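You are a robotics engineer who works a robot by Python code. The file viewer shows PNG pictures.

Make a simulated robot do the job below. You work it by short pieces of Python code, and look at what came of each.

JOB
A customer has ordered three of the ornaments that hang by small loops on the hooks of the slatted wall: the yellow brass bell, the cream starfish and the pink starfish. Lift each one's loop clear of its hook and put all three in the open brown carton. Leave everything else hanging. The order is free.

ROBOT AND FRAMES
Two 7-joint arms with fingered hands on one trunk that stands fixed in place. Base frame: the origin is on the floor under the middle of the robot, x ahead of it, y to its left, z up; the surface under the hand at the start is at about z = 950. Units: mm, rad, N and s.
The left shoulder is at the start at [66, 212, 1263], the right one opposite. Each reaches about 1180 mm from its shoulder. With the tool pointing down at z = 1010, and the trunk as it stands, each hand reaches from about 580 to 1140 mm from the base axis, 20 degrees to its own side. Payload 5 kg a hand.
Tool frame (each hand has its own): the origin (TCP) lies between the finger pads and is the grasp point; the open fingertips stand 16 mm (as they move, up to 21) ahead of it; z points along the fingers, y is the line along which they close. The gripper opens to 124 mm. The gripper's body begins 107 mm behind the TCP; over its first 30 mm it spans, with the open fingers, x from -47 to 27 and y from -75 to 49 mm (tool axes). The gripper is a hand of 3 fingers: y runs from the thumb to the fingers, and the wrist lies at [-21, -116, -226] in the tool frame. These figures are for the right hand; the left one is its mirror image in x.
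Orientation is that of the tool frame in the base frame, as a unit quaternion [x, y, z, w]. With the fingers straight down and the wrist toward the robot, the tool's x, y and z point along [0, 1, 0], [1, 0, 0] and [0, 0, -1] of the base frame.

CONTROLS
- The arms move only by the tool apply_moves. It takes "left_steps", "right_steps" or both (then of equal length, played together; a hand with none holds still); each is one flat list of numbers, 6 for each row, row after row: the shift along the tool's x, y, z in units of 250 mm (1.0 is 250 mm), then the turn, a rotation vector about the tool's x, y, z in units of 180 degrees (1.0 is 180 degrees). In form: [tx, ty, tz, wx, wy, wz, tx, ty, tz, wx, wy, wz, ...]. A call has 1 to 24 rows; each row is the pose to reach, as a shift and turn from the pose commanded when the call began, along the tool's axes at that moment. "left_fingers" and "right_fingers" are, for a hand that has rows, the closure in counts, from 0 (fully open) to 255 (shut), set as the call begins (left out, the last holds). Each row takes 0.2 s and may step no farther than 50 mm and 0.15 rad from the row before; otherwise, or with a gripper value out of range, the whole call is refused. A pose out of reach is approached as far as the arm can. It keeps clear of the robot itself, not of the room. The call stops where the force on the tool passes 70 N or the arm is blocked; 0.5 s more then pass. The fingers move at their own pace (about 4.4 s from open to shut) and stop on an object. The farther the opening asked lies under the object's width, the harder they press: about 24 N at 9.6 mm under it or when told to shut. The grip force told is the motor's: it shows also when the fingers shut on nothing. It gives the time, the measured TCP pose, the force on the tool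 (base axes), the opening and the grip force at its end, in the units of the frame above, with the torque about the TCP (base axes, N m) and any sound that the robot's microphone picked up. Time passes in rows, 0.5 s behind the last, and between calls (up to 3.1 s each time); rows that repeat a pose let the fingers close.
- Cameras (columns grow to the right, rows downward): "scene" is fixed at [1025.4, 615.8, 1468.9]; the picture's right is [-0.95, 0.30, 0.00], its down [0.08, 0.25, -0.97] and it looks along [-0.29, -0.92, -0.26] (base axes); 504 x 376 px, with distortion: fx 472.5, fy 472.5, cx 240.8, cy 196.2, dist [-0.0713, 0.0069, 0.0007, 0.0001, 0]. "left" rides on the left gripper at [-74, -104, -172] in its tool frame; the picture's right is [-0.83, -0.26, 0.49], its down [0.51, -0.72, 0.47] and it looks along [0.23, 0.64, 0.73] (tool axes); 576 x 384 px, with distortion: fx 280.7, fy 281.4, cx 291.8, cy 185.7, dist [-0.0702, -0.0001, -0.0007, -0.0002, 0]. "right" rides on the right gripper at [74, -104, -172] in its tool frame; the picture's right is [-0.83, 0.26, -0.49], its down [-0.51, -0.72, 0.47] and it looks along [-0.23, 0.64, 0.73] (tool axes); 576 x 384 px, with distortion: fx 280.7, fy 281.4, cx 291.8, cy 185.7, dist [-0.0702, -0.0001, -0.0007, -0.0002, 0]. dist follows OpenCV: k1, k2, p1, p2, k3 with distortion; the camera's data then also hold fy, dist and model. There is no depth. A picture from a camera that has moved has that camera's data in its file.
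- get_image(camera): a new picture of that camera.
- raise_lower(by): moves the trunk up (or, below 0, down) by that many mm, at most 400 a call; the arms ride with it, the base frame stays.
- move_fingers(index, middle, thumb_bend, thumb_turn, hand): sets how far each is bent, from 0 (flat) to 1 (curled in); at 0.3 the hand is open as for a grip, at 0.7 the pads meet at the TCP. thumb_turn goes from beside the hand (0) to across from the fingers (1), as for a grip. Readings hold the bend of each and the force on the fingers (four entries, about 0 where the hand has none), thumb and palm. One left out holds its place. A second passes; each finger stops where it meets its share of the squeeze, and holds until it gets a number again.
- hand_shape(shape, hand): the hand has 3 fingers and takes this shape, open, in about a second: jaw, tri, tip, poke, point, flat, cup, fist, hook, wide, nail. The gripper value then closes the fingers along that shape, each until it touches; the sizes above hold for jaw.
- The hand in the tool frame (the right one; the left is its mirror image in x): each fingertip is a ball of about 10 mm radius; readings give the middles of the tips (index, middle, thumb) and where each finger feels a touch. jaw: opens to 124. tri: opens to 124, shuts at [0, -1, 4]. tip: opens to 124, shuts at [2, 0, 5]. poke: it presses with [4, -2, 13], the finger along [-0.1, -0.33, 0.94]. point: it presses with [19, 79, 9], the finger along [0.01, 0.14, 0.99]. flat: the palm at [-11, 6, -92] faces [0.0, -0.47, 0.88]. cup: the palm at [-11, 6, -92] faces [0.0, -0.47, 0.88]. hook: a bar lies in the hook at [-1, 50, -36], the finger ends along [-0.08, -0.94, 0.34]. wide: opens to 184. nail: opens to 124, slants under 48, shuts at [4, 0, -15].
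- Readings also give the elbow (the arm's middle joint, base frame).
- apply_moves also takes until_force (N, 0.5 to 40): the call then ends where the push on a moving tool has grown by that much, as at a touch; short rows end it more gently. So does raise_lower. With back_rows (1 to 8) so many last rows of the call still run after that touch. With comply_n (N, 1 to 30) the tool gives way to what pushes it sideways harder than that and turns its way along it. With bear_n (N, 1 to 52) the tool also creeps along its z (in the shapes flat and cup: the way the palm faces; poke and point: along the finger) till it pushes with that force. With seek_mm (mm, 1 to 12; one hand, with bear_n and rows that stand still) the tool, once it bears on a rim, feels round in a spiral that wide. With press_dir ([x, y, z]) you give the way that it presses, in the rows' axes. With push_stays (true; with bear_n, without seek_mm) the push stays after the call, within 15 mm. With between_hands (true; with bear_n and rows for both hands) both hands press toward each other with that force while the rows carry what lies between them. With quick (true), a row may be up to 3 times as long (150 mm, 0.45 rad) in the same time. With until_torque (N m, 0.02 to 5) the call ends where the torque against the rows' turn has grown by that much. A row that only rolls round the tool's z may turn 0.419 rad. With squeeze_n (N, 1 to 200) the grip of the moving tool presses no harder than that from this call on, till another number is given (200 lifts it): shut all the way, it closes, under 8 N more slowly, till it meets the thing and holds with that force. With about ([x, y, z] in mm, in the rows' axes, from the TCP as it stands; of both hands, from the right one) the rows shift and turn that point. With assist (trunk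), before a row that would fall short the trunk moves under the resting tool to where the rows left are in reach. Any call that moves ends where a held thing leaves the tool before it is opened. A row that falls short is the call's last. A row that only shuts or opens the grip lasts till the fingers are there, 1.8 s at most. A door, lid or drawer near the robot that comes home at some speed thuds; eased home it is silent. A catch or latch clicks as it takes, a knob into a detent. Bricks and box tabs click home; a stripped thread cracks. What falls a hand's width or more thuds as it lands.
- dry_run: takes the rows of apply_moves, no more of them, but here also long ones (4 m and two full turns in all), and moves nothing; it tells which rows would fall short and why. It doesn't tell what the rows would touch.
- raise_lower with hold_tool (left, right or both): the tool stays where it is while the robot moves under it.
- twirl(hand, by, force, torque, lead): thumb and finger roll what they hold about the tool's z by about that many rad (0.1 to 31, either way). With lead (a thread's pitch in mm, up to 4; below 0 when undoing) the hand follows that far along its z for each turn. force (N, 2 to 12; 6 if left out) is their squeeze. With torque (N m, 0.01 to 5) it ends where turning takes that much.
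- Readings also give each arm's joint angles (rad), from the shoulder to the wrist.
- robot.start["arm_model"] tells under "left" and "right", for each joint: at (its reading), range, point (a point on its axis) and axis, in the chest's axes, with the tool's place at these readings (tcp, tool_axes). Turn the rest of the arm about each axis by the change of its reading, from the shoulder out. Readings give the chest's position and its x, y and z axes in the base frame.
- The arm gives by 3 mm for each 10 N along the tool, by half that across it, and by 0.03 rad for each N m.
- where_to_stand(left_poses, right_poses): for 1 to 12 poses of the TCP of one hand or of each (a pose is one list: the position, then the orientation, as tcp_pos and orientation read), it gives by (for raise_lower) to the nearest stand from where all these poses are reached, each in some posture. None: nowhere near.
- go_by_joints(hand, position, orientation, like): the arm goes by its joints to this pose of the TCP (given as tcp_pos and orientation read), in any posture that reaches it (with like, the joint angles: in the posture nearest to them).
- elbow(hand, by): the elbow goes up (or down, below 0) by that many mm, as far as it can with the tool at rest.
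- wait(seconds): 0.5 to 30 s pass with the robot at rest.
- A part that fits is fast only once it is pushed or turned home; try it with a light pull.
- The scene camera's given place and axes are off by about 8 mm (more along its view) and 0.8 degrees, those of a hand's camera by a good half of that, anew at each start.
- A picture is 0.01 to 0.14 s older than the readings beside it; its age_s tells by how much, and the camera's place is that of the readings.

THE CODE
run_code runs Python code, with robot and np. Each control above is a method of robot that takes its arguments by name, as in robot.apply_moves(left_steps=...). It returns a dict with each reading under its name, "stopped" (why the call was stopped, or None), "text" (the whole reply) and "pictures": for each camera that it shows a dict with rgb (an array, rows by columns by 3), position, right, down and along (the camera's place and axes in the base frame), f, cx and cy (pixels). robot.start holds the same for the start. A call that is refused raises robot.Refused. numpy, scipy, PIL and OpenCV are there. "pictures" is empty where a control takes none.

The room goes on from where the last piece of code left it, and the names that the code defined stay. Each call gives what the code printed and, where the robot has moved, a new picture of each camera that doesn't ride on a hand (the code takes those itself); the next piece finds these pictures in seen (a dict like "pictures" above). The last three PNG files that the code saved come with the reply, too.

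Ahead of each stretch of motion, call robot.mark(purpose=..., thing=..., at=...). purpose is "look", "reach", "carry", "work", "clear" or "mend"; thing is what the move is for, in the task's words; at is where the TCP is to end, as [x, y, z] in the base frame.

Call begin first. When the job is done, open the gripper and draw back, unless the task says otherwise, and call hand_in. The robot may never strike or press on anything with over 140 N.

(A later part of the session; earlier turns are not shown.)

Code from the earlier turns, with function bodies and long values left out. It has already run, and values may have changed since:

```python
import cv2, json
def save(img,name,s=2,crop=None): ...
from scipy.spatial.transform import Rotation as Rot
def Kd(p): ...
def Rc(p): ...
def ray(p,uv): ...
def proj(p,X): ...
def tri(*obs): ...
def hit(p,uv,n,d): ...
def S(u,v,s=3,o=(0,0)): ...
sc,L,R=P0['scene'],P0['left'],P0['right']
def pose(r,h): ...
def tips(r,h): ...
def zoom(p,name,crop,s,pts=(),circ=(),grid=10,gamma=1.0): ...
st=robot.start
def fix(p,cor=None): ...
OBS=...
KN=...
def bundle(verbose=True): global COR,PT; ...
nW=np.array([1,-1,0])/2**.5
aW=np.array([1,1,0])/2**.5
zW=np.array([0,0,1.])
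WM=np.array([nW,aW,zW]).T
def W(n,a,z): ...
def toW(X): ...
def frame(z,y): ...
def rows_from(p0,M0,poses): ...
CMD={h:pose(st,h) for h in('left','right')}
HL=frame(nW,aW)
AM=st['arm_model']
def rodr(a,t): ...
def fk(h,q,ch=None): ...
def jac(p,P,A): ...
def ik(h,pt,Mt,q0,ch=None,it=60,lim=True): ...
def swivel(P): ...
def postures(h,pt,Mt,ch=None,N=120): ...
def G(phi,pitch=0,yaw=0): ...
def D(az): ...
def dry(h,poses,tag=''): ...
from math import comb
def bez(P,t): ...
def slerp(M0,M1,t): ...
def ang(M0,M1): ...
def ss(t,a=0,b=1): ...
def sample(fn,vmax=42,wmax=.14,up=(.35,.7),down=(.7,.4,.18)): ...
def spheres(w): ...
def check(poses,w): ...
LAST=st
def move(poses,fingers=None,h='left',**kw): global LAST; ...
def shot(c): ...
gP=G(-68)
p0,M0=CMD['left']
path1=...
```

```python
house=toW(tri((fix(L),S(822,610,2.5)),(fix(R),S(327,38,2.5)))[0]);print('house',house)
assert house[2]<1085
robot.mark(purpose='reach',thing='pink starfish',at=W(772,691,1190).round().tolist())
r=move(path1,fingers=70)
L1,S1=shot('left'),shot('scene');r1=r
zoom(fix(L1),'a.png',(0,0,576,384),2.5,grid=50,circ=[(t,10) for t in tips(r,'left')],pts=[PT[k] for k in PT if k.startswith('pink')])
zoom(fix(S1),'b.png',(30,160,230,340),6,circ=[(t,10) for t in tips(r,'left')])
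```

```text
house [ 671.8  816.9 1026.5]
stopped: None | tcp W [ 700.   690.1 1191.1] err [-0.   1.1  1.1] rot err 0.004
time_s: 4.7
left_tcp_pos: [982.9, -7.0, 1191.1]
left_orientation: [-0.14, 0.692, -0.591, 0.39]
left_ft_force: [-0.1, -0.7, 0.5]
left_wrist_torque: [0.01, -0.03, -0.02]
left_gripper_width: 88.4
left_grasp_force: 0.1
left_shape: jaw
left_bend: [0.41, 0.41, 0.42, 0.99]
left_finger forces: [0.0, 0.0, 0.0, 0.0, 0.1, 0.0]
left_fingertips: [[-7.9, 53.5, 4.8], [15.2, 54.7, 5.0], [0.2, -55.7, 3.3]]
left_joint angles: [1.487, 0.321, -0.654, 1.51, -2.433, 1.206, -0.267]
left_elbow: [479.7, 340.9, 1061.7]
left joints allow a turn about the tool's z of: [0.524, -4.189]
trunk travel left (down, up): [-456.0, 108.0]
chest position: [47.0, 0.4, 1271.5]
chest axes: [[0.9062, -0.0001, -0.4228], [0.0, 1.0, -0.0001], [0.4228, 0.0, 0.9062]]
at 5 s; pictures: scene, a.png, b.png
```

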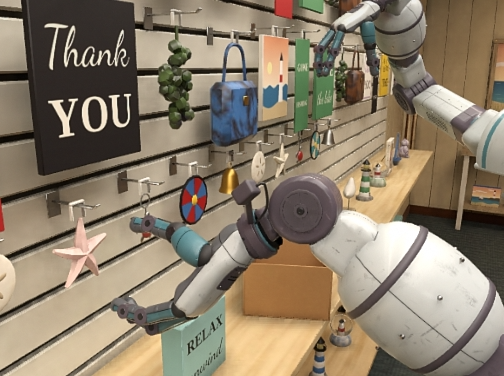

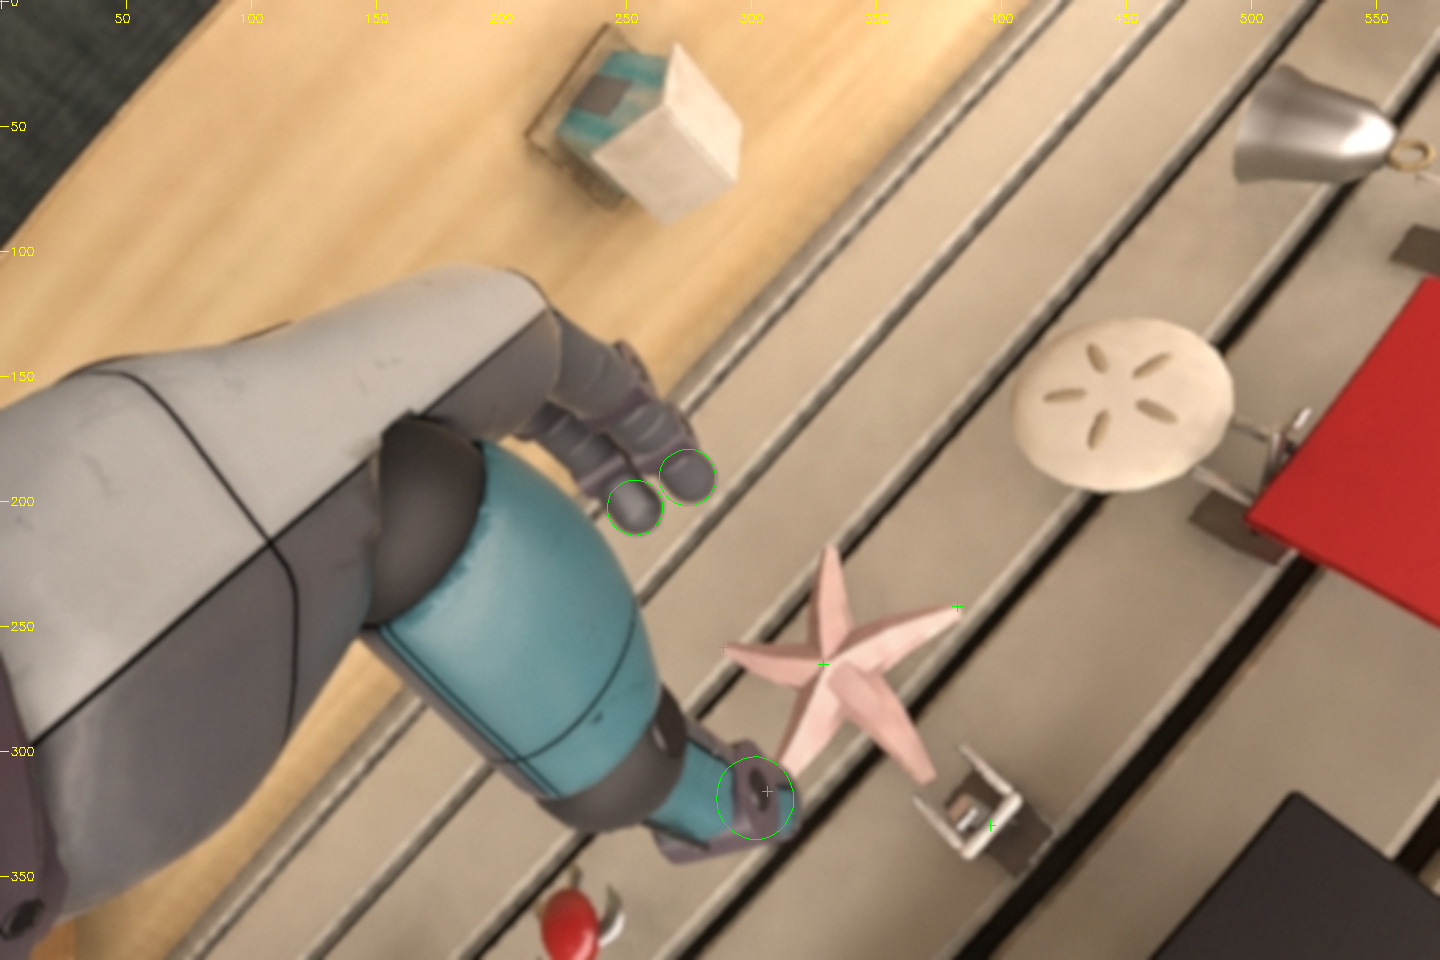

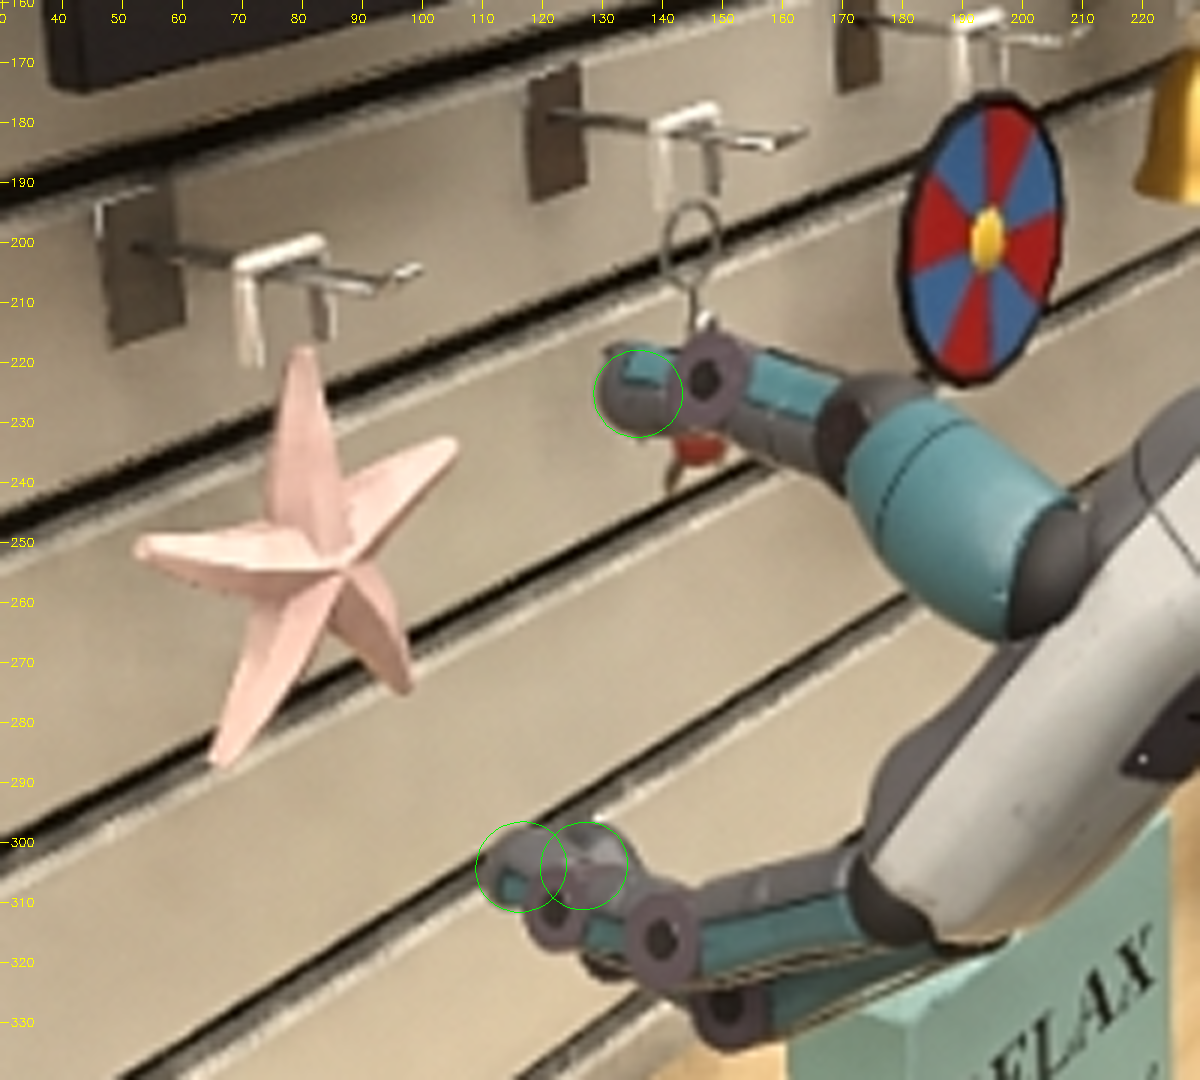

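```python
t1=tips(r1,'left')
KN[:]=[k for k in KN if k[0] is not L]+[(S1,(136,224.8),t1[2],.8),(S1,(116.7,304.2),t1[0],.8),(S1,(127.3,303.7),t1[1],.8),(L1,S(689,476,2.5),t1[0],1),(L1,S(635,506,2.5),t1[1],1)]
OBS['pink'].append((L1,S(827,664,2.5)));OBS['pinkL'].append((L1,S(958,611,2.5)));OBS['pinkBR'].append((L1,S(727,652,2.5)));OBS['pinkloop'].append((L1,S(993,826,2.5)));OBS['crab'].append((L1,S(570,928,2.5)))
OBS['pinkBL']=[(sc,S(257,897,8,(35,175))),(L1,S(832,548,2.5))];OBS['pinkT']=[(sc,S(365,347,8,(35,175))),(L1,S(927,777,2.5))]
OBS['thanksBL'].append((L1,S(1296,793,2.5)))
bundle(False)
for n in PT: print(n,toW(PT[n]),[round(float(np.linalg.norm(proj(fix(p),PT[n])[0]-uv)),1) for p,uv in OBS[n]])
zoom(fix(L1),'a.png',(280,205,430,360),7)
def chest(r): return np.array(r['chest position']),np.array(r['chest axes']).T
q=np.array(st['left_joint angles'])
for p,M in path1: q,e=ik('left',p,M,q)
print('pinv',q,fk('left',q)[2][3],'| real',r1['left_joint angles'],fk('left',r1['left_joint angles'],chest(r1))[2][3], swivel(fk('left',r1['left_joint angles'])[2]))
```

```text
scene [-1.632 10.176 14.521] [-0.411  0.61   0.157]
left [ 3.072  0.237 -4.025] [0.413 0.35  0.199]
right [0.925 2.674 0.652] [ 0.057 -0.127 -0.073]
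pink [ 770.7  699.7 1198.7] [0.4, 0.4, 0.2]
pinkL [ 781.7  747.4 1218.5] [0.8, 1.2, 0.4]
pinkR [ 779.8  650.4 1211.7] [0.0, 0.0]
pinkBR [ 781.7  672.4 1154.6] [0.6, 0.5, 0.2, 0.6]
pinkloop [ 780.7  700.1 1274.4] [0.1, 0.1, 0.0]
crab [ 780.6  550.7 1188.3] [0.3, 1.2, 0.2, 0.4]
crabloop [ 779.5  550.2 1274.3] [0.7, 0.5]
wheel [ 781.   400.3 1201.2] [0.1, 0.1]
belltop [ 779.9  250.5 1237. ] [0.2, 0.1]
dollar [ 781.9  100.5 1212.5] [0.2, 0.1]
crab2 [ 780.4 -195.7 1191.4] [0.3, 0.1]
creamL [ 783.3   -1.9 1217.4] [0.7, 0.4]
creamBL [ 781.   -13.9 1159.6] [0.4, 0.3]
boxA [ 690.2  359.9 1069.6] [0.5, 0.6]
boxB [ 525.8  300.5 1069.7] [0.1, 0.0]
boxC [ 605.    80.1 1069.6] [0.4, 0.3]
boxD [ 768.8  139.5 1069.7] [0.3, 0.3]
boxBb [525.3 300.8 953.8] [0.4, 0.4]
relax [ 685.9  517.3 1080.8] [0.2, 0.3, 0.2]
relax2 [ 688.9  643.6 1080.9] [0.5, 0.3, 0.7]
relax3 [ 652.   644.5 1080.6] [0.3, 0.7, 0.6]
relax4 [ 651.3  515.1 1080.6] [1.3, 0.6, 1.3]
bagclasp [ 743.6  248.6 1385.5] [0.1, 0.1]
crabplate [ 827.5  550.7 1265.9] [0.2, 0.1]
thanksBR [ 765.   576.2 1327.8] [0.4, 0.2]
thanksBL [ 764.6  763.1 1328. ] [0.2, 0.3, 0.1]
pinkBL [ 779.   734.7 1161.2] [0.2, 0.1]
pinkT [ 780.4  696.1 1249.4] [0.3, 0.1]
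pinv [ 1.487  0.316 -0.652  1.51  -2.439  1.212 -0.266] [ 480.808  340.123 1058.032] | real [1.487, 0.321, -0.654, 1.51, -2.433, 1.206, -0.267] [ 479.089  342.242 1058.6  ] 40.74189325628491
at 5 s; pictures: a.png
```

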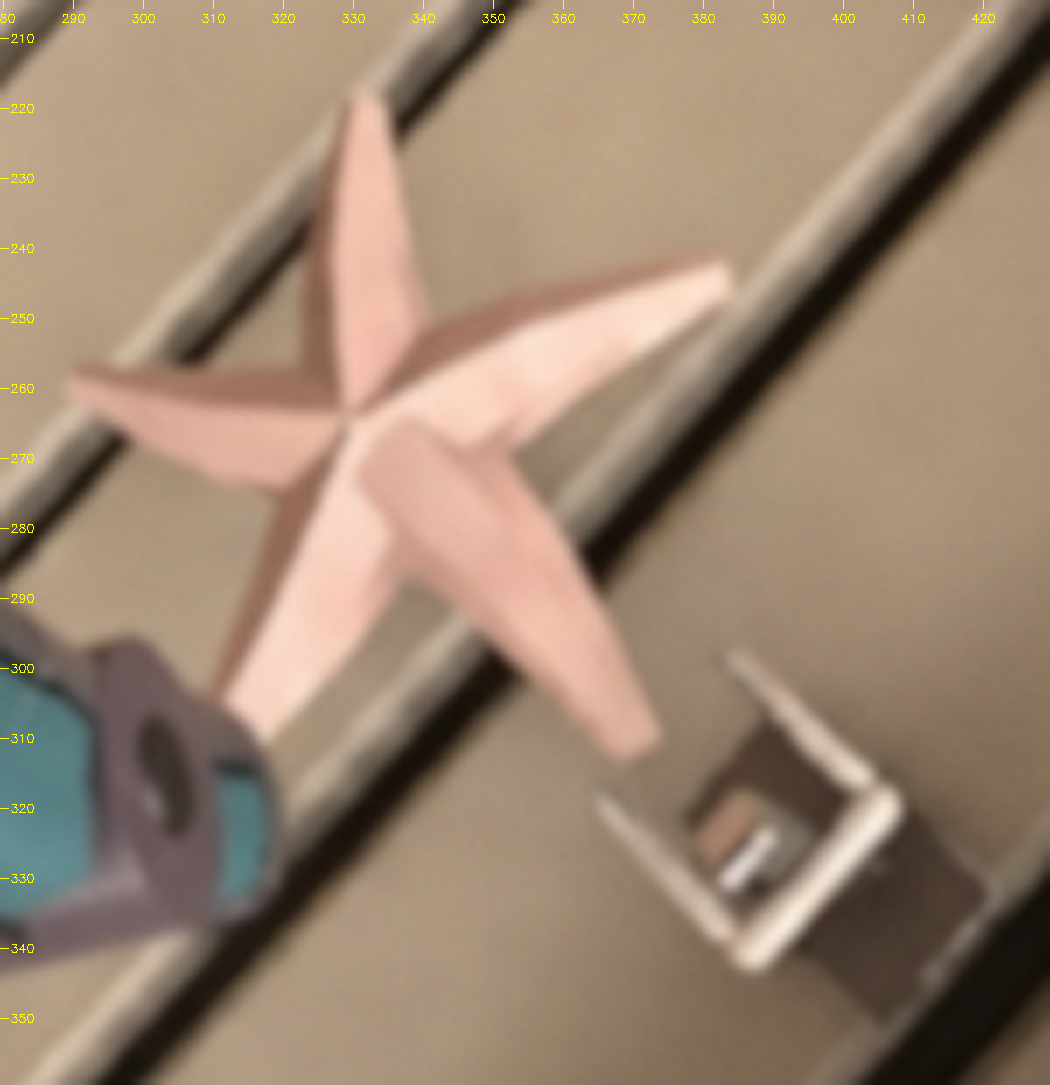

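```python
outl=[(348,92),(382,92),(428,325),(520,290),(720,255),(738,298),(600,385),(510,452),(590,580),(662,738),(622,765),(500,660),(408,575),(350,655),(272,742),(215,690),(255,570),(285,490),(200,475),(68,395),(68,368),(200,368),(300,372),(308,240)]
O=np.array([toW(hit(fix(L1),S(*uv,7,(280,205)),nW,780.6))[1:] for uv in outl])-[700.2,1199.1]
O[14]=[-50,15.3];O[15]=[-51.3,10.3]
print(O.round(1).tolist())
def sd(P,x): return -cv2.pointPolygonTest(P.astype(np.float32),(float(x[0]),float(x[1])),True)
def nest(phi,v):
    ph=np.radians(phi);y=np.array([np.cos(ph),np.sin(ph)]);x=np.array([np.sin(ph),-np.cos(ph)])
    out=[]
    for xo,sg in((-8,1),(15.3,1),(0,-1)):
        u=sg*(70 if sg>0 else 50)
        while sd(O,x*(v+xo)+y*u)>10: u-=sg*.1
        out.append(u)
    c=((out[0]+out[1])/2+out[2])/2
    return np.round(out,1),(x*v+y*c).round(1)
for phi in(-65,-68,-71):
    for v in(8,10,12): print(phi,v,*nest(phi,v))
for phi in(-92,-95,-98):
    for v in(-11,-13,-15): print(phi,v,*nest(phi,v))
def line(p1,M1=None,fr=(.2,.5,.78,.94,1)):
    p0,M0=CMD['left'];M1=M0 if M1 is None else M1
    return [(p0+(p1-p0)*t,slerp(M0,M1,t)) for t in fr]
r=move(line(W(762,688,1188.5)))
L2,S2=shot('left'),shot('scene');r2=r
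pk=[PT[k] for k in PT if k.startswith('pink')]
zoom(fix(L2),'a.png',(160,130,440,384),4,grid=20,circ=[(t,10) for t in tips(r,'left')],pts=pk)
zoom(fix(S2),'b.png',(30,170,190,330),6,pts=pk)
```

```text
[[33.3, -42.7], [36.6, -38.2], [15.7, -7.3], [27.8, -0.5], [48.7, 17.6], [45.7, 23.3], [25.3, 17.0], [10.8, 13.8], [6.0, 32.9], [-1.6, 52.1], [-7.4, 50.7], [-9.3, 31.1], [-10.3, 14.5], [-23.2, 15.9], [-50.0, 15.3], [-51.3, 10.3], [-25.2, -2.2], [-14.7, -6.9], [-22.2, -18.3], [-29.2, -44.0], [-26.5, -47.2], [-11.7, -30.0], [-1.7, -17.4], [12.8, -30.8]]
-65 8 [ 52.8  33.2 -32. ] [-4.9 -8.4]
-65 10 [ 49.9  34.1 -33.2] [-7.2 -8.2]
-65 12 [ 47.1  35.  -34.1] [-9.4 -8.2]
-68 8 [ 49.2  35.3 -32.4] [-5.6 -7.6]
-68 10 [ 46.6  36.3 -31.8] [-7.5 -8.2]
-68 12 [ 44.   37.3 -32.7] [-9.6 -8.2]
-71 8 [ 46.1  37.5 -36. ] [-6.6 -5.3]
-71 10 [ 43.8  38.7 -31.1] [-7.8 -8.1]
-71 12 [ 41.5  39.9 -31.3] [-9.8 -8.4]
-92 -11 [ 44.4  38.4 -43.9] [11.   0.9]
-92 -13 [ 45.4  35.9 -39.4] [13.  -1.1]
-92 -15 [ 46.5  33.2 -33.9] [14.9 -3.5]
-95 -11 [ 42.2  41.4 -39.8] [10.9 -2. ]
-95 -13 [ 43.2  38.6 -35.2] [12.7 -4. ]
-95 -15 [ 44.1  35.8 -29.5] [14.5 -6.5]
-98 -11 [ 40.3  44.9 -36.2] [10.4 -4.7]
-98 -13 [ 41.1  41.8 -31.3] [12.2 -6.8]
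-98 -15 [ 41.9  38.7 -28.1] [14.  -8.1]
stopped: None | tcp W [ 762.1  688.3 1187.8] err [ 0.1  0.3 -0.7] rot err 0.003
time_s: 6.2
left_tcp_pos: [1025.6, -52.2, 1187.8]
left_orientation: [-0.141, 0.692, -0.591, 0.391]
left_ft_force: [-0.4, -0.6, 0.2]
left_wrist_torque: [0.02, 0.01, 0.02]
left_gripper_width: 88.4
left_grasp_force: 0.2
left_shape: jaw
left_bend: [0.41, 0.41, 0.42, 0.99]
left_finger forces: [0.1, 0.0, 0.0, 0.0, 0.0, 0.1]
left_fingertips: [[-7.9, 53.5, 4.8], [15.2, 54.7, 5.0], [0.2, -55.7, 3.3]]
left_joint angles: [1.562, 0.227, -0.707, 1.326, -2.45, 1.131, -0.284]
left_elbow: [501.9, 296.3, 1082.4]
left joints allow a turn about the tool's z of: [0.524, -4.189]
trunk travel left (down, up): [-456.0, 108.0]
chest position: [46.9, 0.4, 1271.3]
chest axes: [[0.9061, -0.0001, -0.423], [0.0, 1.0, -0.0001], [0.423, 0.0001, 0.9061]]
at 6 s; pictures: scene, a.png, b.png
```

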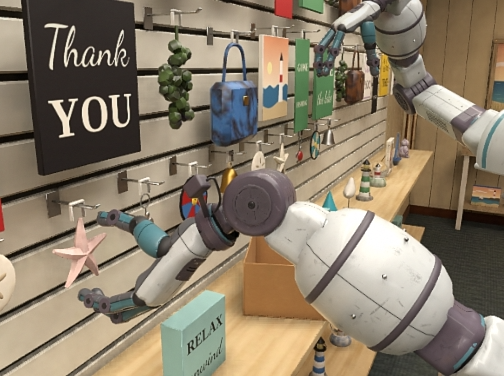

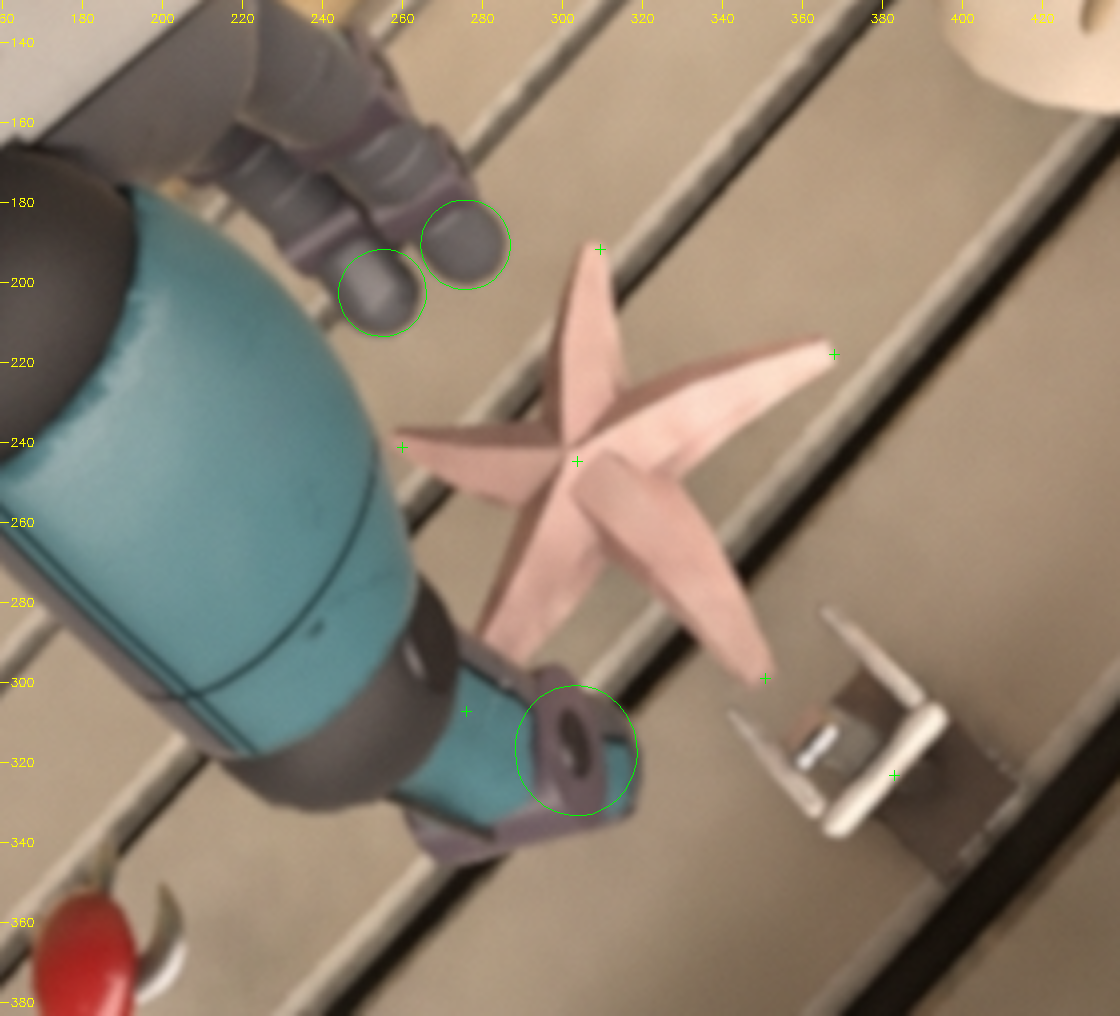

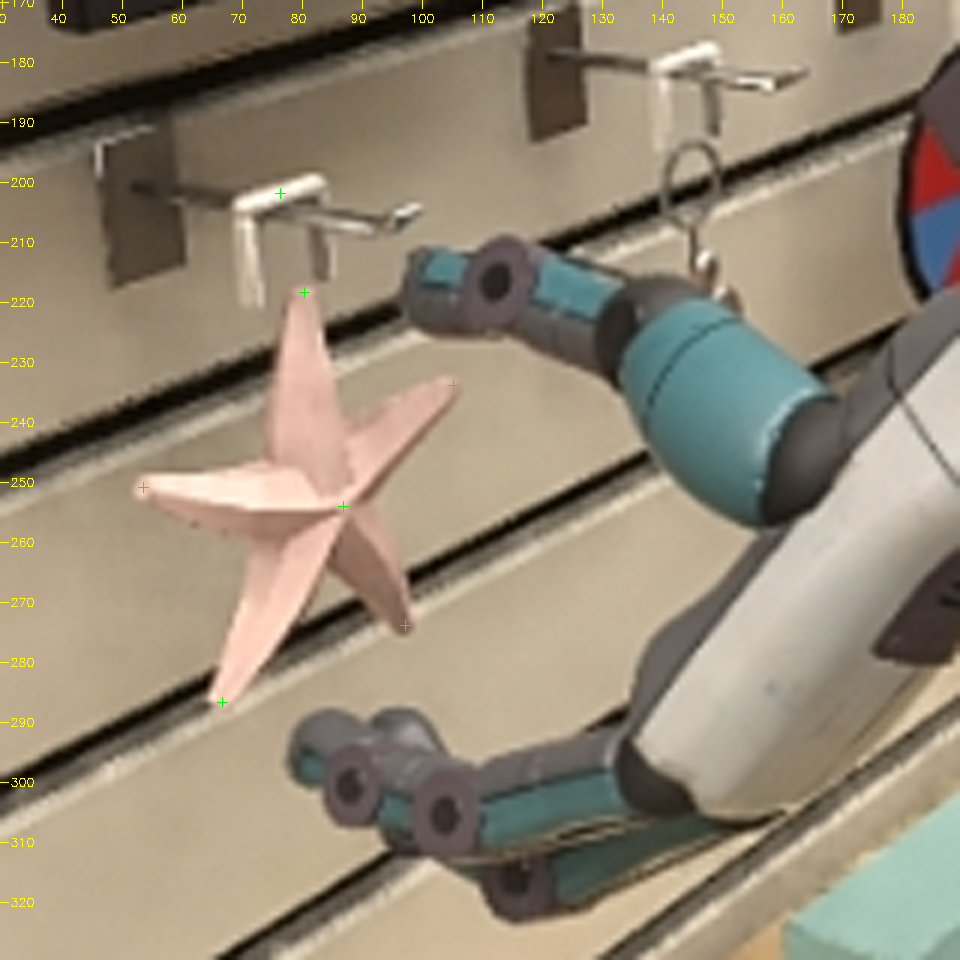

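```python
Z=lambda u,v:S(u,v,4,(160,130))
for k,uv in dict(pink=(567,447),pinkL=(828,350),pinkBR=(398,437),pinkBL=(593,247),pinkT=(763,677),pinkloop=(885,771),crab=(85,970)).items(): OBS[k].append((L2,Z(*uv)))
t2=tips(r2,'left');Z2=lambda u,v:S(u,v,6,(30,170))
KN+=[(S2,Z2(444,293),t2[2],.8),(S2,Z2(330,750),t2[0],.8),(S2,Z2(398,748),t2[1],.8),(L2,Z(463,244),t2[0],1),(L2,Z(380,293),t2[1],1)]
bundle(False)
for n in PT:
    if n.startswith('pink'): print(n,toW(PT[n]),[round(float(np.linalg.norm(proj(fix(p),PT[n])[0]-uv)),1) for p,uv in OBS[n]], toW(tri((fix(sc),OBS[n][0][1]),(fix(OBS[n][-1][0]),OBS[n][-1][1]))[0]))
print([ (proj(fix(p),X)[0]-uv).round(1).tolist() for p,uv,X,s in KN])
for P_,r_ in((L,st),(L1,r1),(L2,r2)):
    p,M=pose(r_,'left');print(M.T@(P_['position']-p),(M.T@Rc(P_)).T.ravel())
```

```text
scene [-1.463 10.357 13.882] [-0.441  0.596  0.12 ]
left [ 5.333  0.453 -2.9  ] [0.429 0.016 0.304]
right [1.049 2.927 1.07 ] [ 0.142 -0.224 -0.065]
pink [ 769.5  700.6 1198.3] [0.1, 0.9, 1.2, 2.2] [ 768.   701.4 1198.3]
pinkL [ 781.3  747.7 1218.1] [1.1, 1.2, 0.9, 0.4] [ 783.1  747.7 1217.2]
pinkR [ 779.2  651.4 1211.4] [0.1, 0.1] [ 779.2  651.4 1211.4]
pinkBR [ 780.5  674.  1154.1] [0.3, 0.2, 0.3, 2.1, 0.6] [ 780.5  674.1 1153.7]
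pinkloop [ 780.4  700.5 1273.7] [0.3, 0.1, 0.8, 0.8] [ 781.2  700.2 1273.4]
pinkBL [ 779.4  734.6 1160.4] [0.3, 0.9, 0.4] [ 779.5  734.5 1159.9]
pinkT [ 780.2  696.7 1249.3] [0.0, 0.1, 0.1] [ 780.1  696.7 1249.4]
[[-1.8, -2.4], [-0.6, -0.6], [0.9, -0.2], [0.3, -0.2], [-0.1, -0.3], [-1.0, 1.3], [1.0, 1.7], [0.5, -1.7], [0.3, 0.2], [0.3, -0.5], [0.2, -0.2], [-0.9, 0.6], [-0.1, 0.7], [-0.3, 1.9], [-0.2, 0.7], [-0.6, 1.1], [-0.4, -0.0], [-0.4, -0.2]]
[ -73.3 -102.2 -172.3] [-0.831 -0.262  0.491  0.506 -0.722  0.471  0.232  0.64   0.733]
[ -74.621 -104.571 -171.609] [-0.831 -0.261  0.492  0.506 -0.722  0.472  0.232  0.641  0.732]
[ -74.656 -105.629 -172.386] [-0.829 -0.262  0.494  0.509 -0.72   0.471  0.232  0.642  0.731]
at 6 s; pictures: none, as the robot has not moved
```

```python
gP=G(-70.5)
r=move(line(W(777,691,1190.3),gP,fr=(.5,.9,1,1,1,1,1,1,1)),fingers=255,squeeze_n=8)
def views(r,lc,scrop,pts=(),ls=4,s=6):
    global Lx,Sx
    Lx,Sx=shot('left'),shot('scene')
    zoom(fix(Lx),'a.png',lc,ls,grid=20,pts=pts)
    zoom(fix(Sx),'b.png',scrop,s,pts=pts)
    return Lx,Sx
r3=r;L3,S3=views(r,(160,130,440,384),(30,170,190,330),pk)
```

```text
stopped: None | tcp W [ 775.6  690.4 1189.8] err [-1.4 -0.6 -0.5] rot err 0.003
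time_s: 8.4
left_tcp_pos: [1036.6, -60.2, 1189.8]
left_orientation: [-0.156, 0.69, -0.599, 0.376]
left_ft_force: [-0.2, 0.1, -0.5]
left_mean force: [-0.1, -0.04, 0.03]
left_wrist_torque: [-0.01, -0.02, 0.02]
left_gripper_width: 43.0
left_grasp_force: 0.1
left_shape: jaw
left_bend: [0.61, 0.61, 0.53, 1.0]
left_finger forces: [0.0, 0.0, 0.0, 0.0, 0.0, 0.1]
left_fingertips: [[-8.6, 24.1, 5.1], [14.1, 23.8, 4.9], [0.3, -41.7, 3.3]]
left_joint angles: [1.62, 0.229, -0.764, 1.26, -2.375, 1.098, -0.255]
left_elbow: [513.4, 296.7, 1106.5]
left joints allow a turn about the tool's z of: [0.698, -4.189]
trunk travel left (down, up): [-456.0, 108.0]
chest position: [48.7, 0.8, 1269.8]
chest axes: [[0.9049, 0.0, -0.4257], [0.0, 1.0, 0.0], [0.4257, 0.0, 0.9049]]
at 8 s; pictures: scene, a.png, b.png
```

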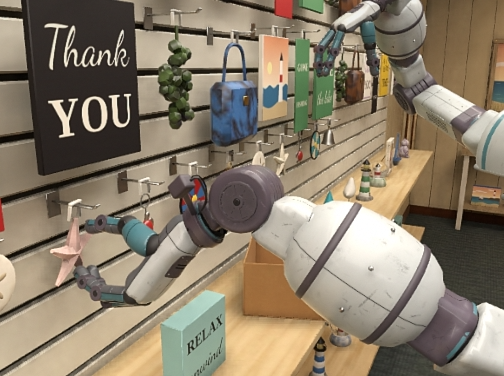

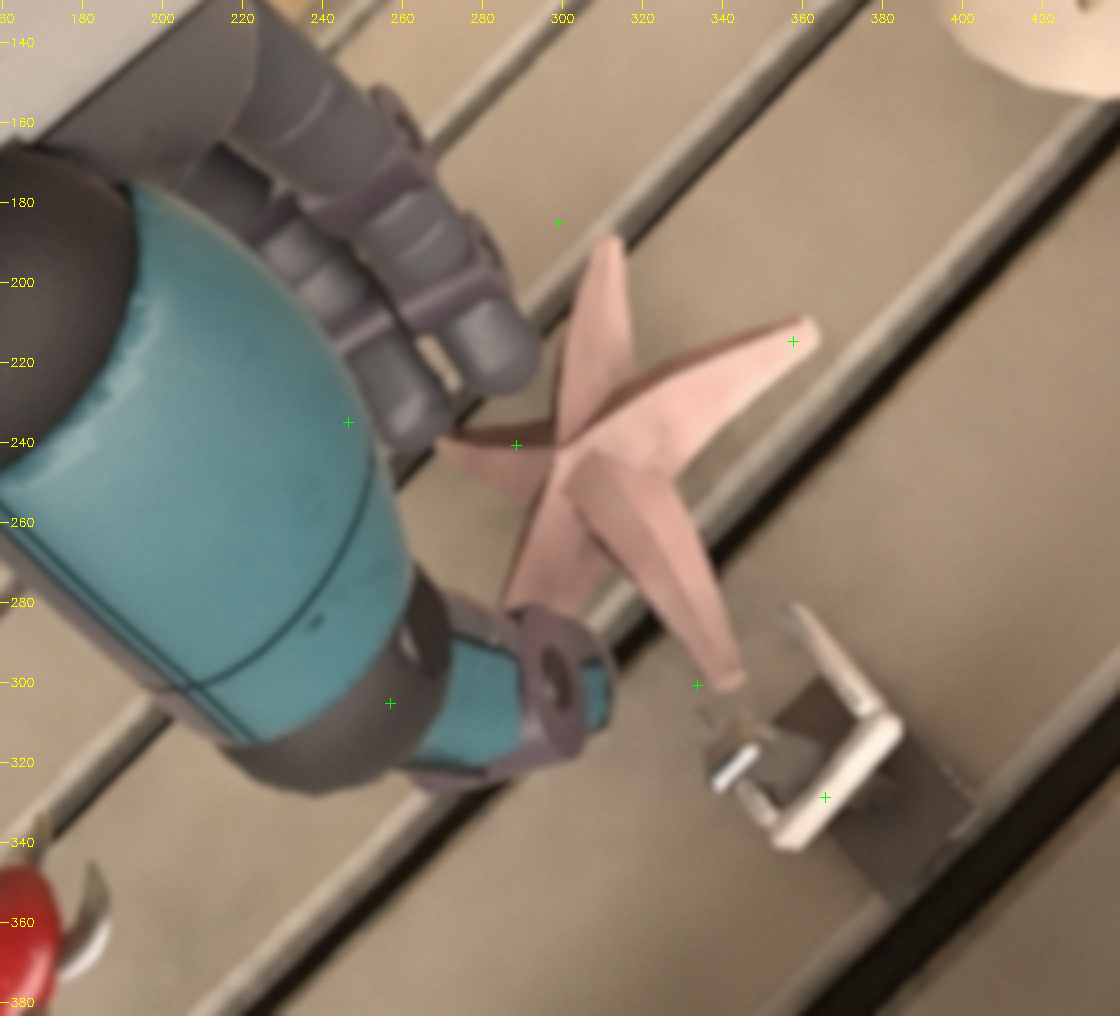

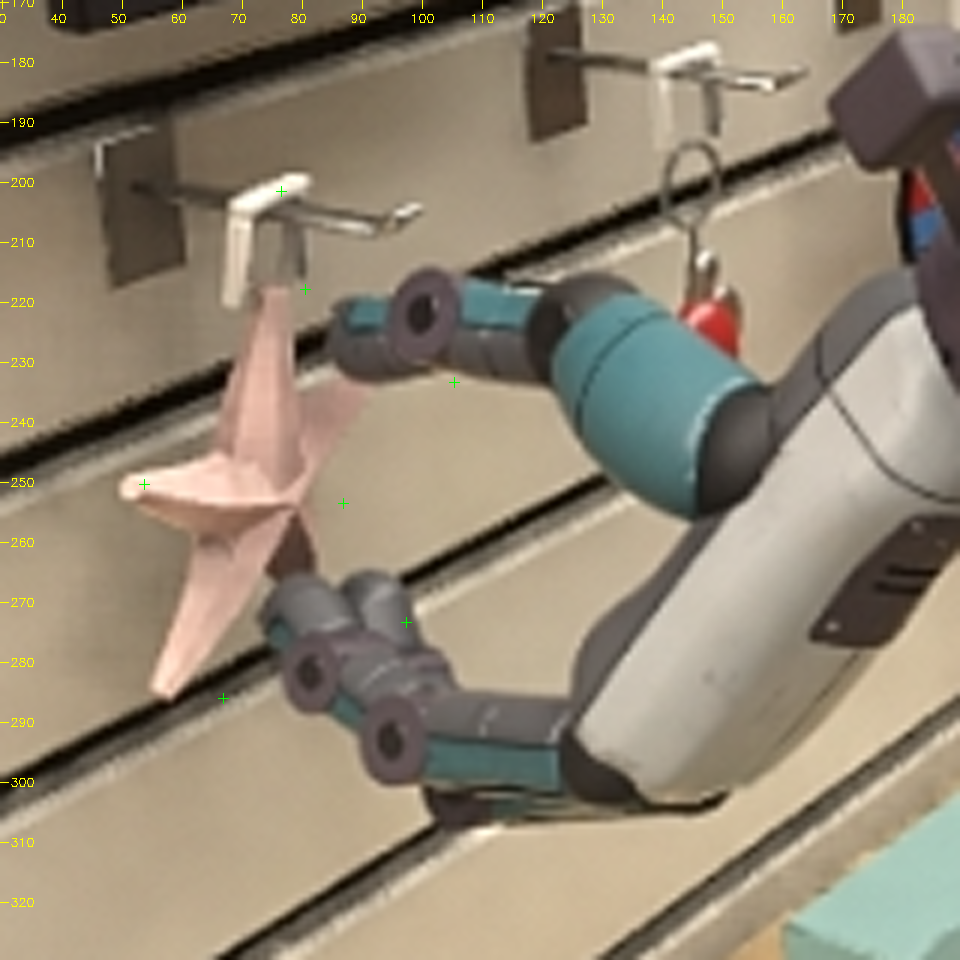

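```python
tp={k:tri((fix(S3),Z2(*a)),(fix(L3),Z(*b))) for k,(a,b) in dict(L=((128,489),(812,326)),BL=((163,692),(608,238)),T=((275,287),(732,684)),C=((297,507),(562,447)),loop=((272,193),(838,779))).items()}
for k in tp: print(k,toW(tp[k][0]),tp[k][1])
A=np.array([tp[k][0] for k in('L','BL','T','loop')]);c=A.mean(0);nn=np.linalg.svd(A-c)[2][2];nn*=np.sign(nn@nW)
print('normal',nn@WM,'tip distances',(tips(r3,'left')-c)@nn, 'apex',(tp['C'][0]-c)@nn, toW(tips(r3,'left')))
rr=robot.get_image(camera='left');print(rr['text'])
L4,S4=views(r,(160,130,440,384),(30,170,190,330),pk)
```

```text
L [ 782.1  751.7 1218.9] [0.1, 0.1]
BL [ 793.1  739.8 1161.8] [0.1, 0.1]
T [ 786.7  699.4 1250.4] [0.5, 0.5]
C [ 782.1  704.1 1197.7] [0.7, 0.7]
loop [ 780.2  703.4 1274.4] [0.3, 0.3]
normal [0.971 0.174 0.163] tip distances [-16.872 -22.056 -14.292] apex -11.42367342694302 [[ 780.7  706.5 1169.9]
 [ 780.4  685.  1162.7]
 [ 778.8  676.3 1229. ]]
taken
at 10 s; pictures: a.png, b.png
```

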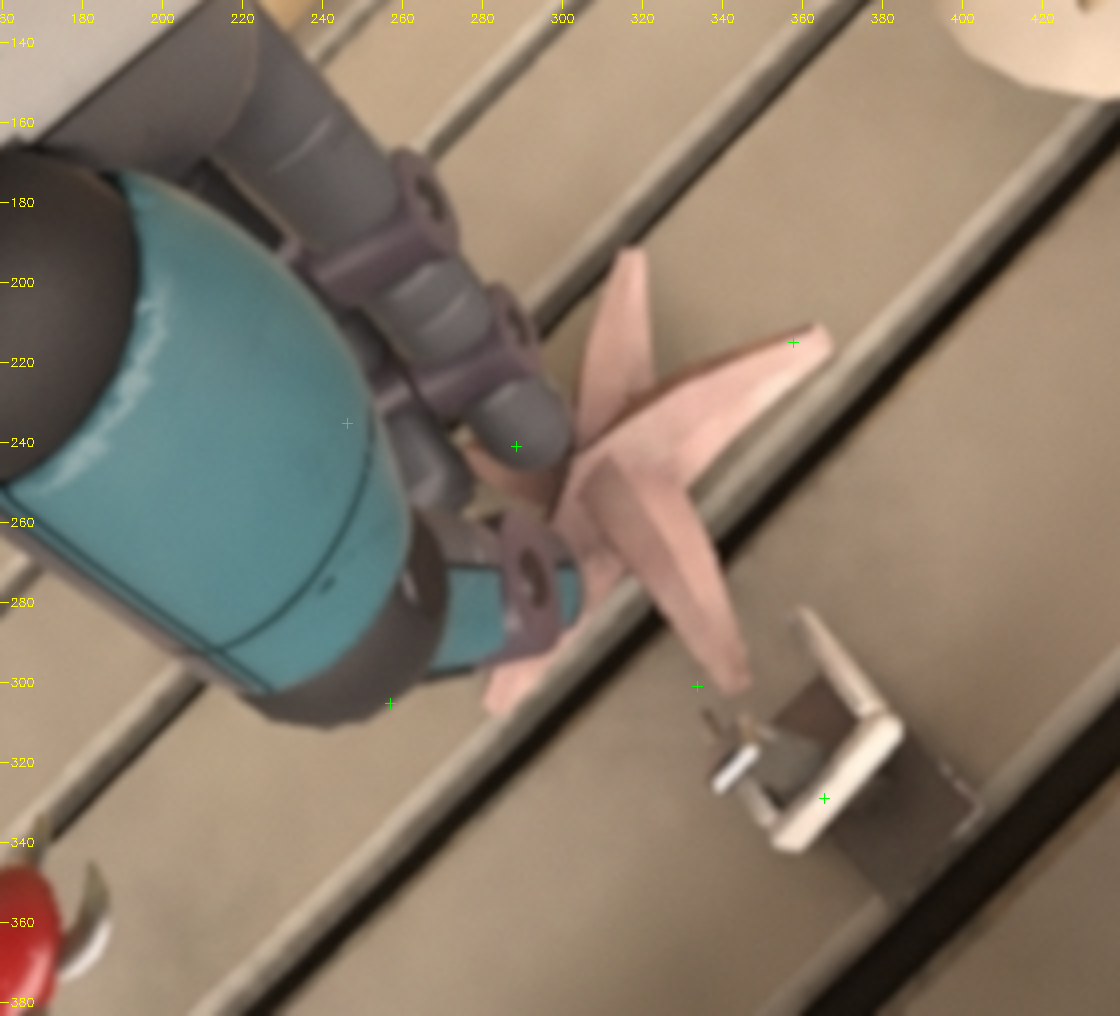

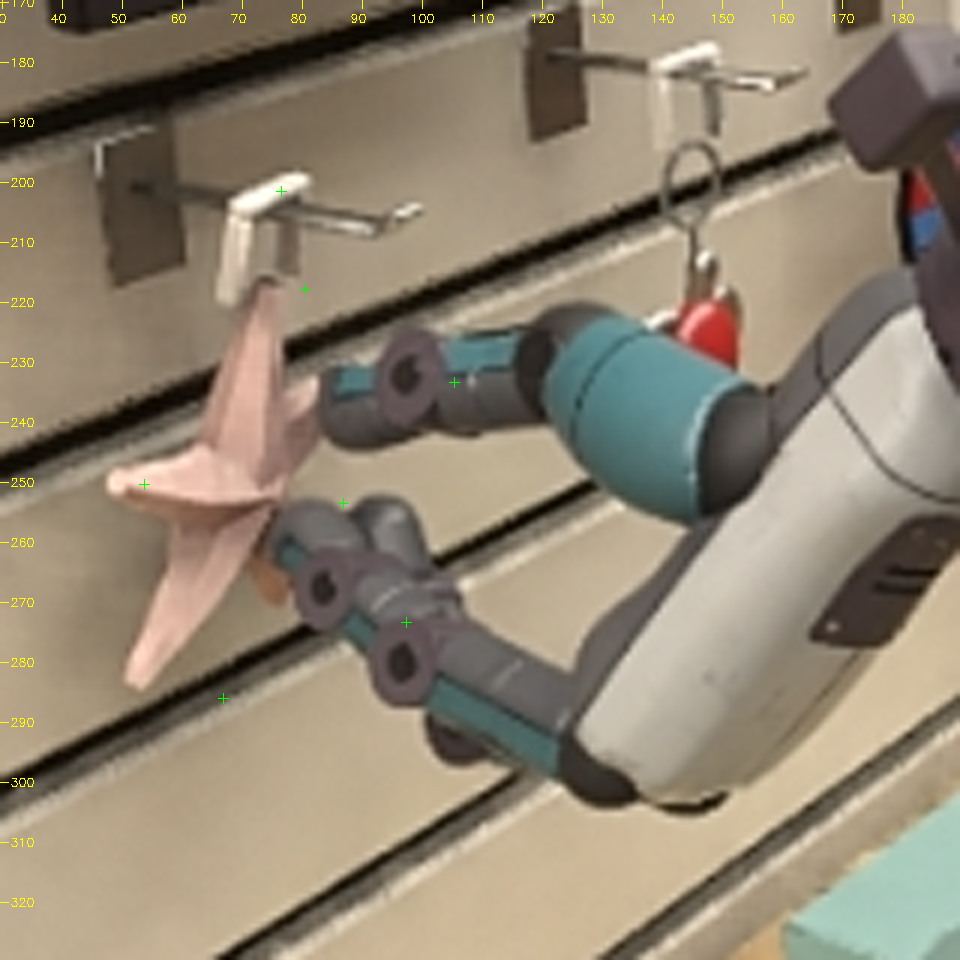

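```python
robot.mark(purpose='mend',thing='pink starfish',at=W(782,702,1197).round().tolist())
gP=G(-46.6)
dry('left',[(W(755,703,1198),gP),(W(785,703,1198),gP),(W(785,703,1210),gP),(W(720,703,1213),gP)])
r=move(line(W(755,703,1198),gP,fr=[ss(i/16) for i in range(1,17)]),fingers=0)
r5=r;L5,S5=views(r,(160,130,440,384),(30,170,190,330),pk)
```

```text
every row is in reach
stopped: None | tcp W [ 754.7  704.2 1198. ] err [-0.3  1.2  0. ] rot err 0.007
time_s: 13.6
left_tcp_pos: [1031.6, -35.7, 1198.0]
left_orientation: [-0.01, 0.707, -0.509, 0.49]
left_ft_force: [-0.7, 0.0, -0.1]
left_wrist_torque: [-0.02, 0.02, -0.03]
left_gripper_width: 117.0
left_grasp_force: 0.0
left_shape: jaw
left_bend: [0.3, 0.3, 0.34, 0.97]
left_finger forces: [0.1, 0.0, 0.0, 0.1, 0.1, 0.1]
left_fingertips: [[-8.9, 70.7, 4.4], [14.7, 72.1, 5.2], [0.1, -72.0, 1.5]]
left_joint angles: [1.607, 0.316, -0.878, 1.382, -2.632, 1.007, -0.323]
left_elbow: [502.2, 333.6, 1104.3]
left joints allow a turn about the tool's z of: [0.349, -4.538]
trunk travel left (down, up): [-456.0, 108.0]
chest position: [48.7, 0.9, 1269.8]
chest axes: [[0.9049, -0.0001, -0.4257], [0.0, 1.0, -0.0001], [0.4257, 0.0001, 0.9049]]
at 14 s; pictures: scene, a.png, b.png
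```

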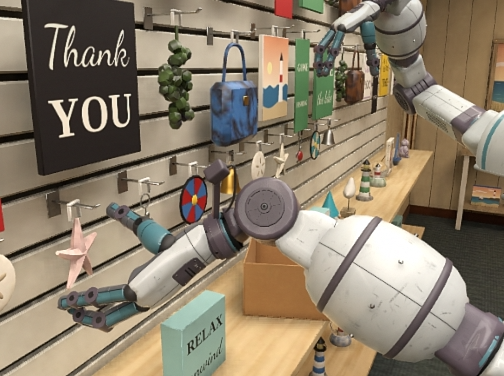

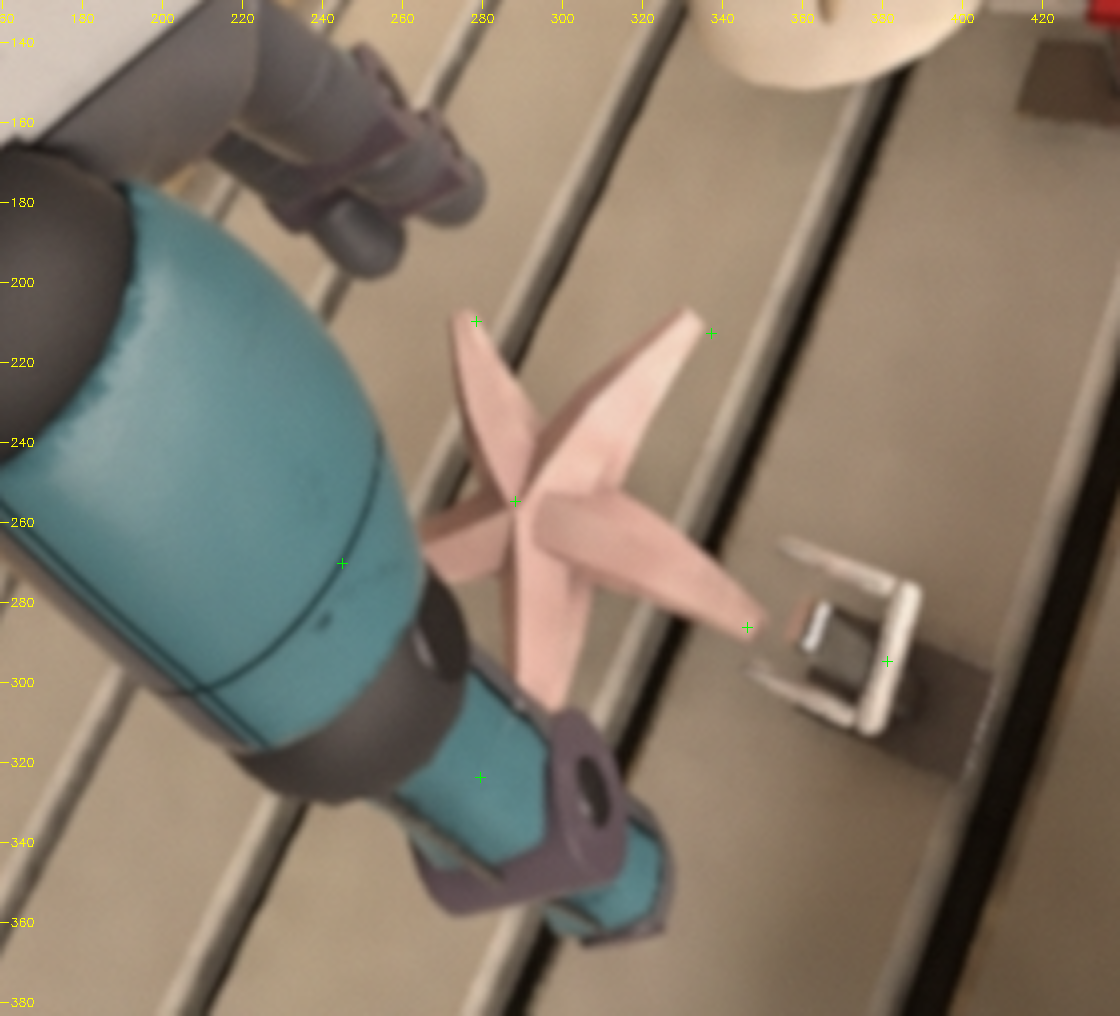

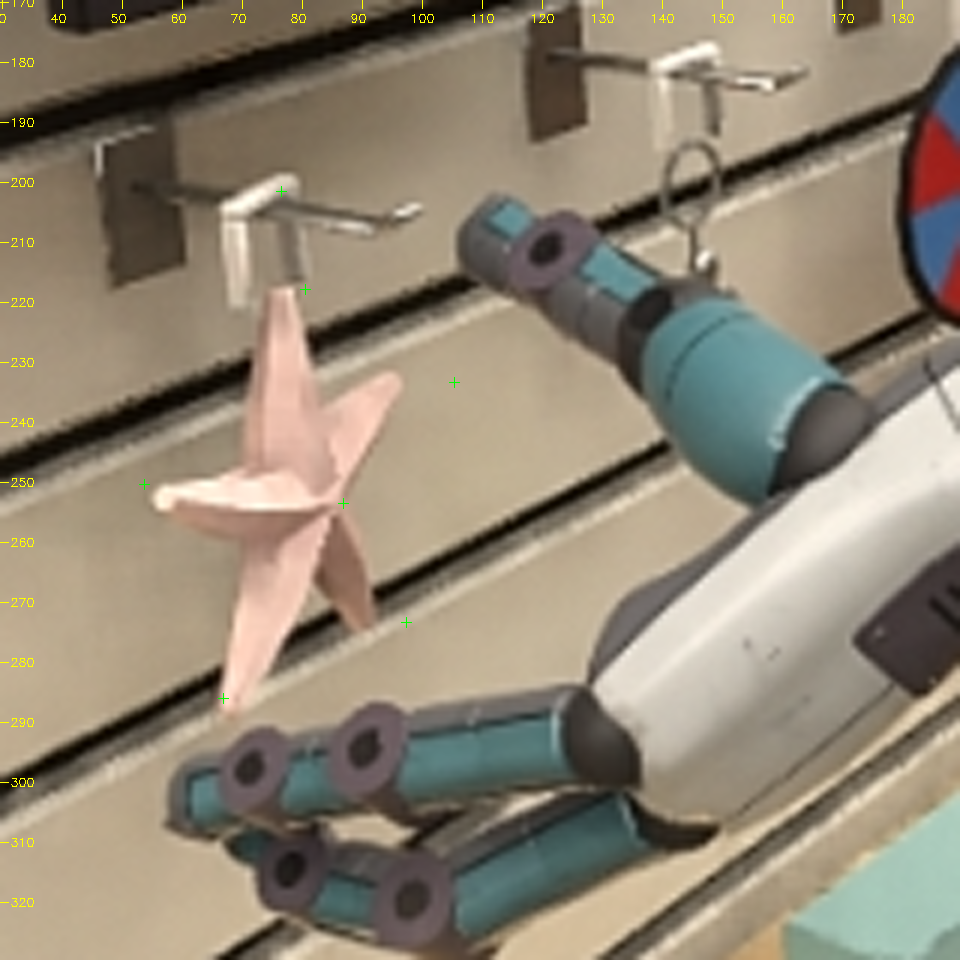

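```python
L6,S6=views(r,(160,130,440,384),(30,170,190,330),pk)
```

```text
at 16 s; pictures: a.png, b.png
```

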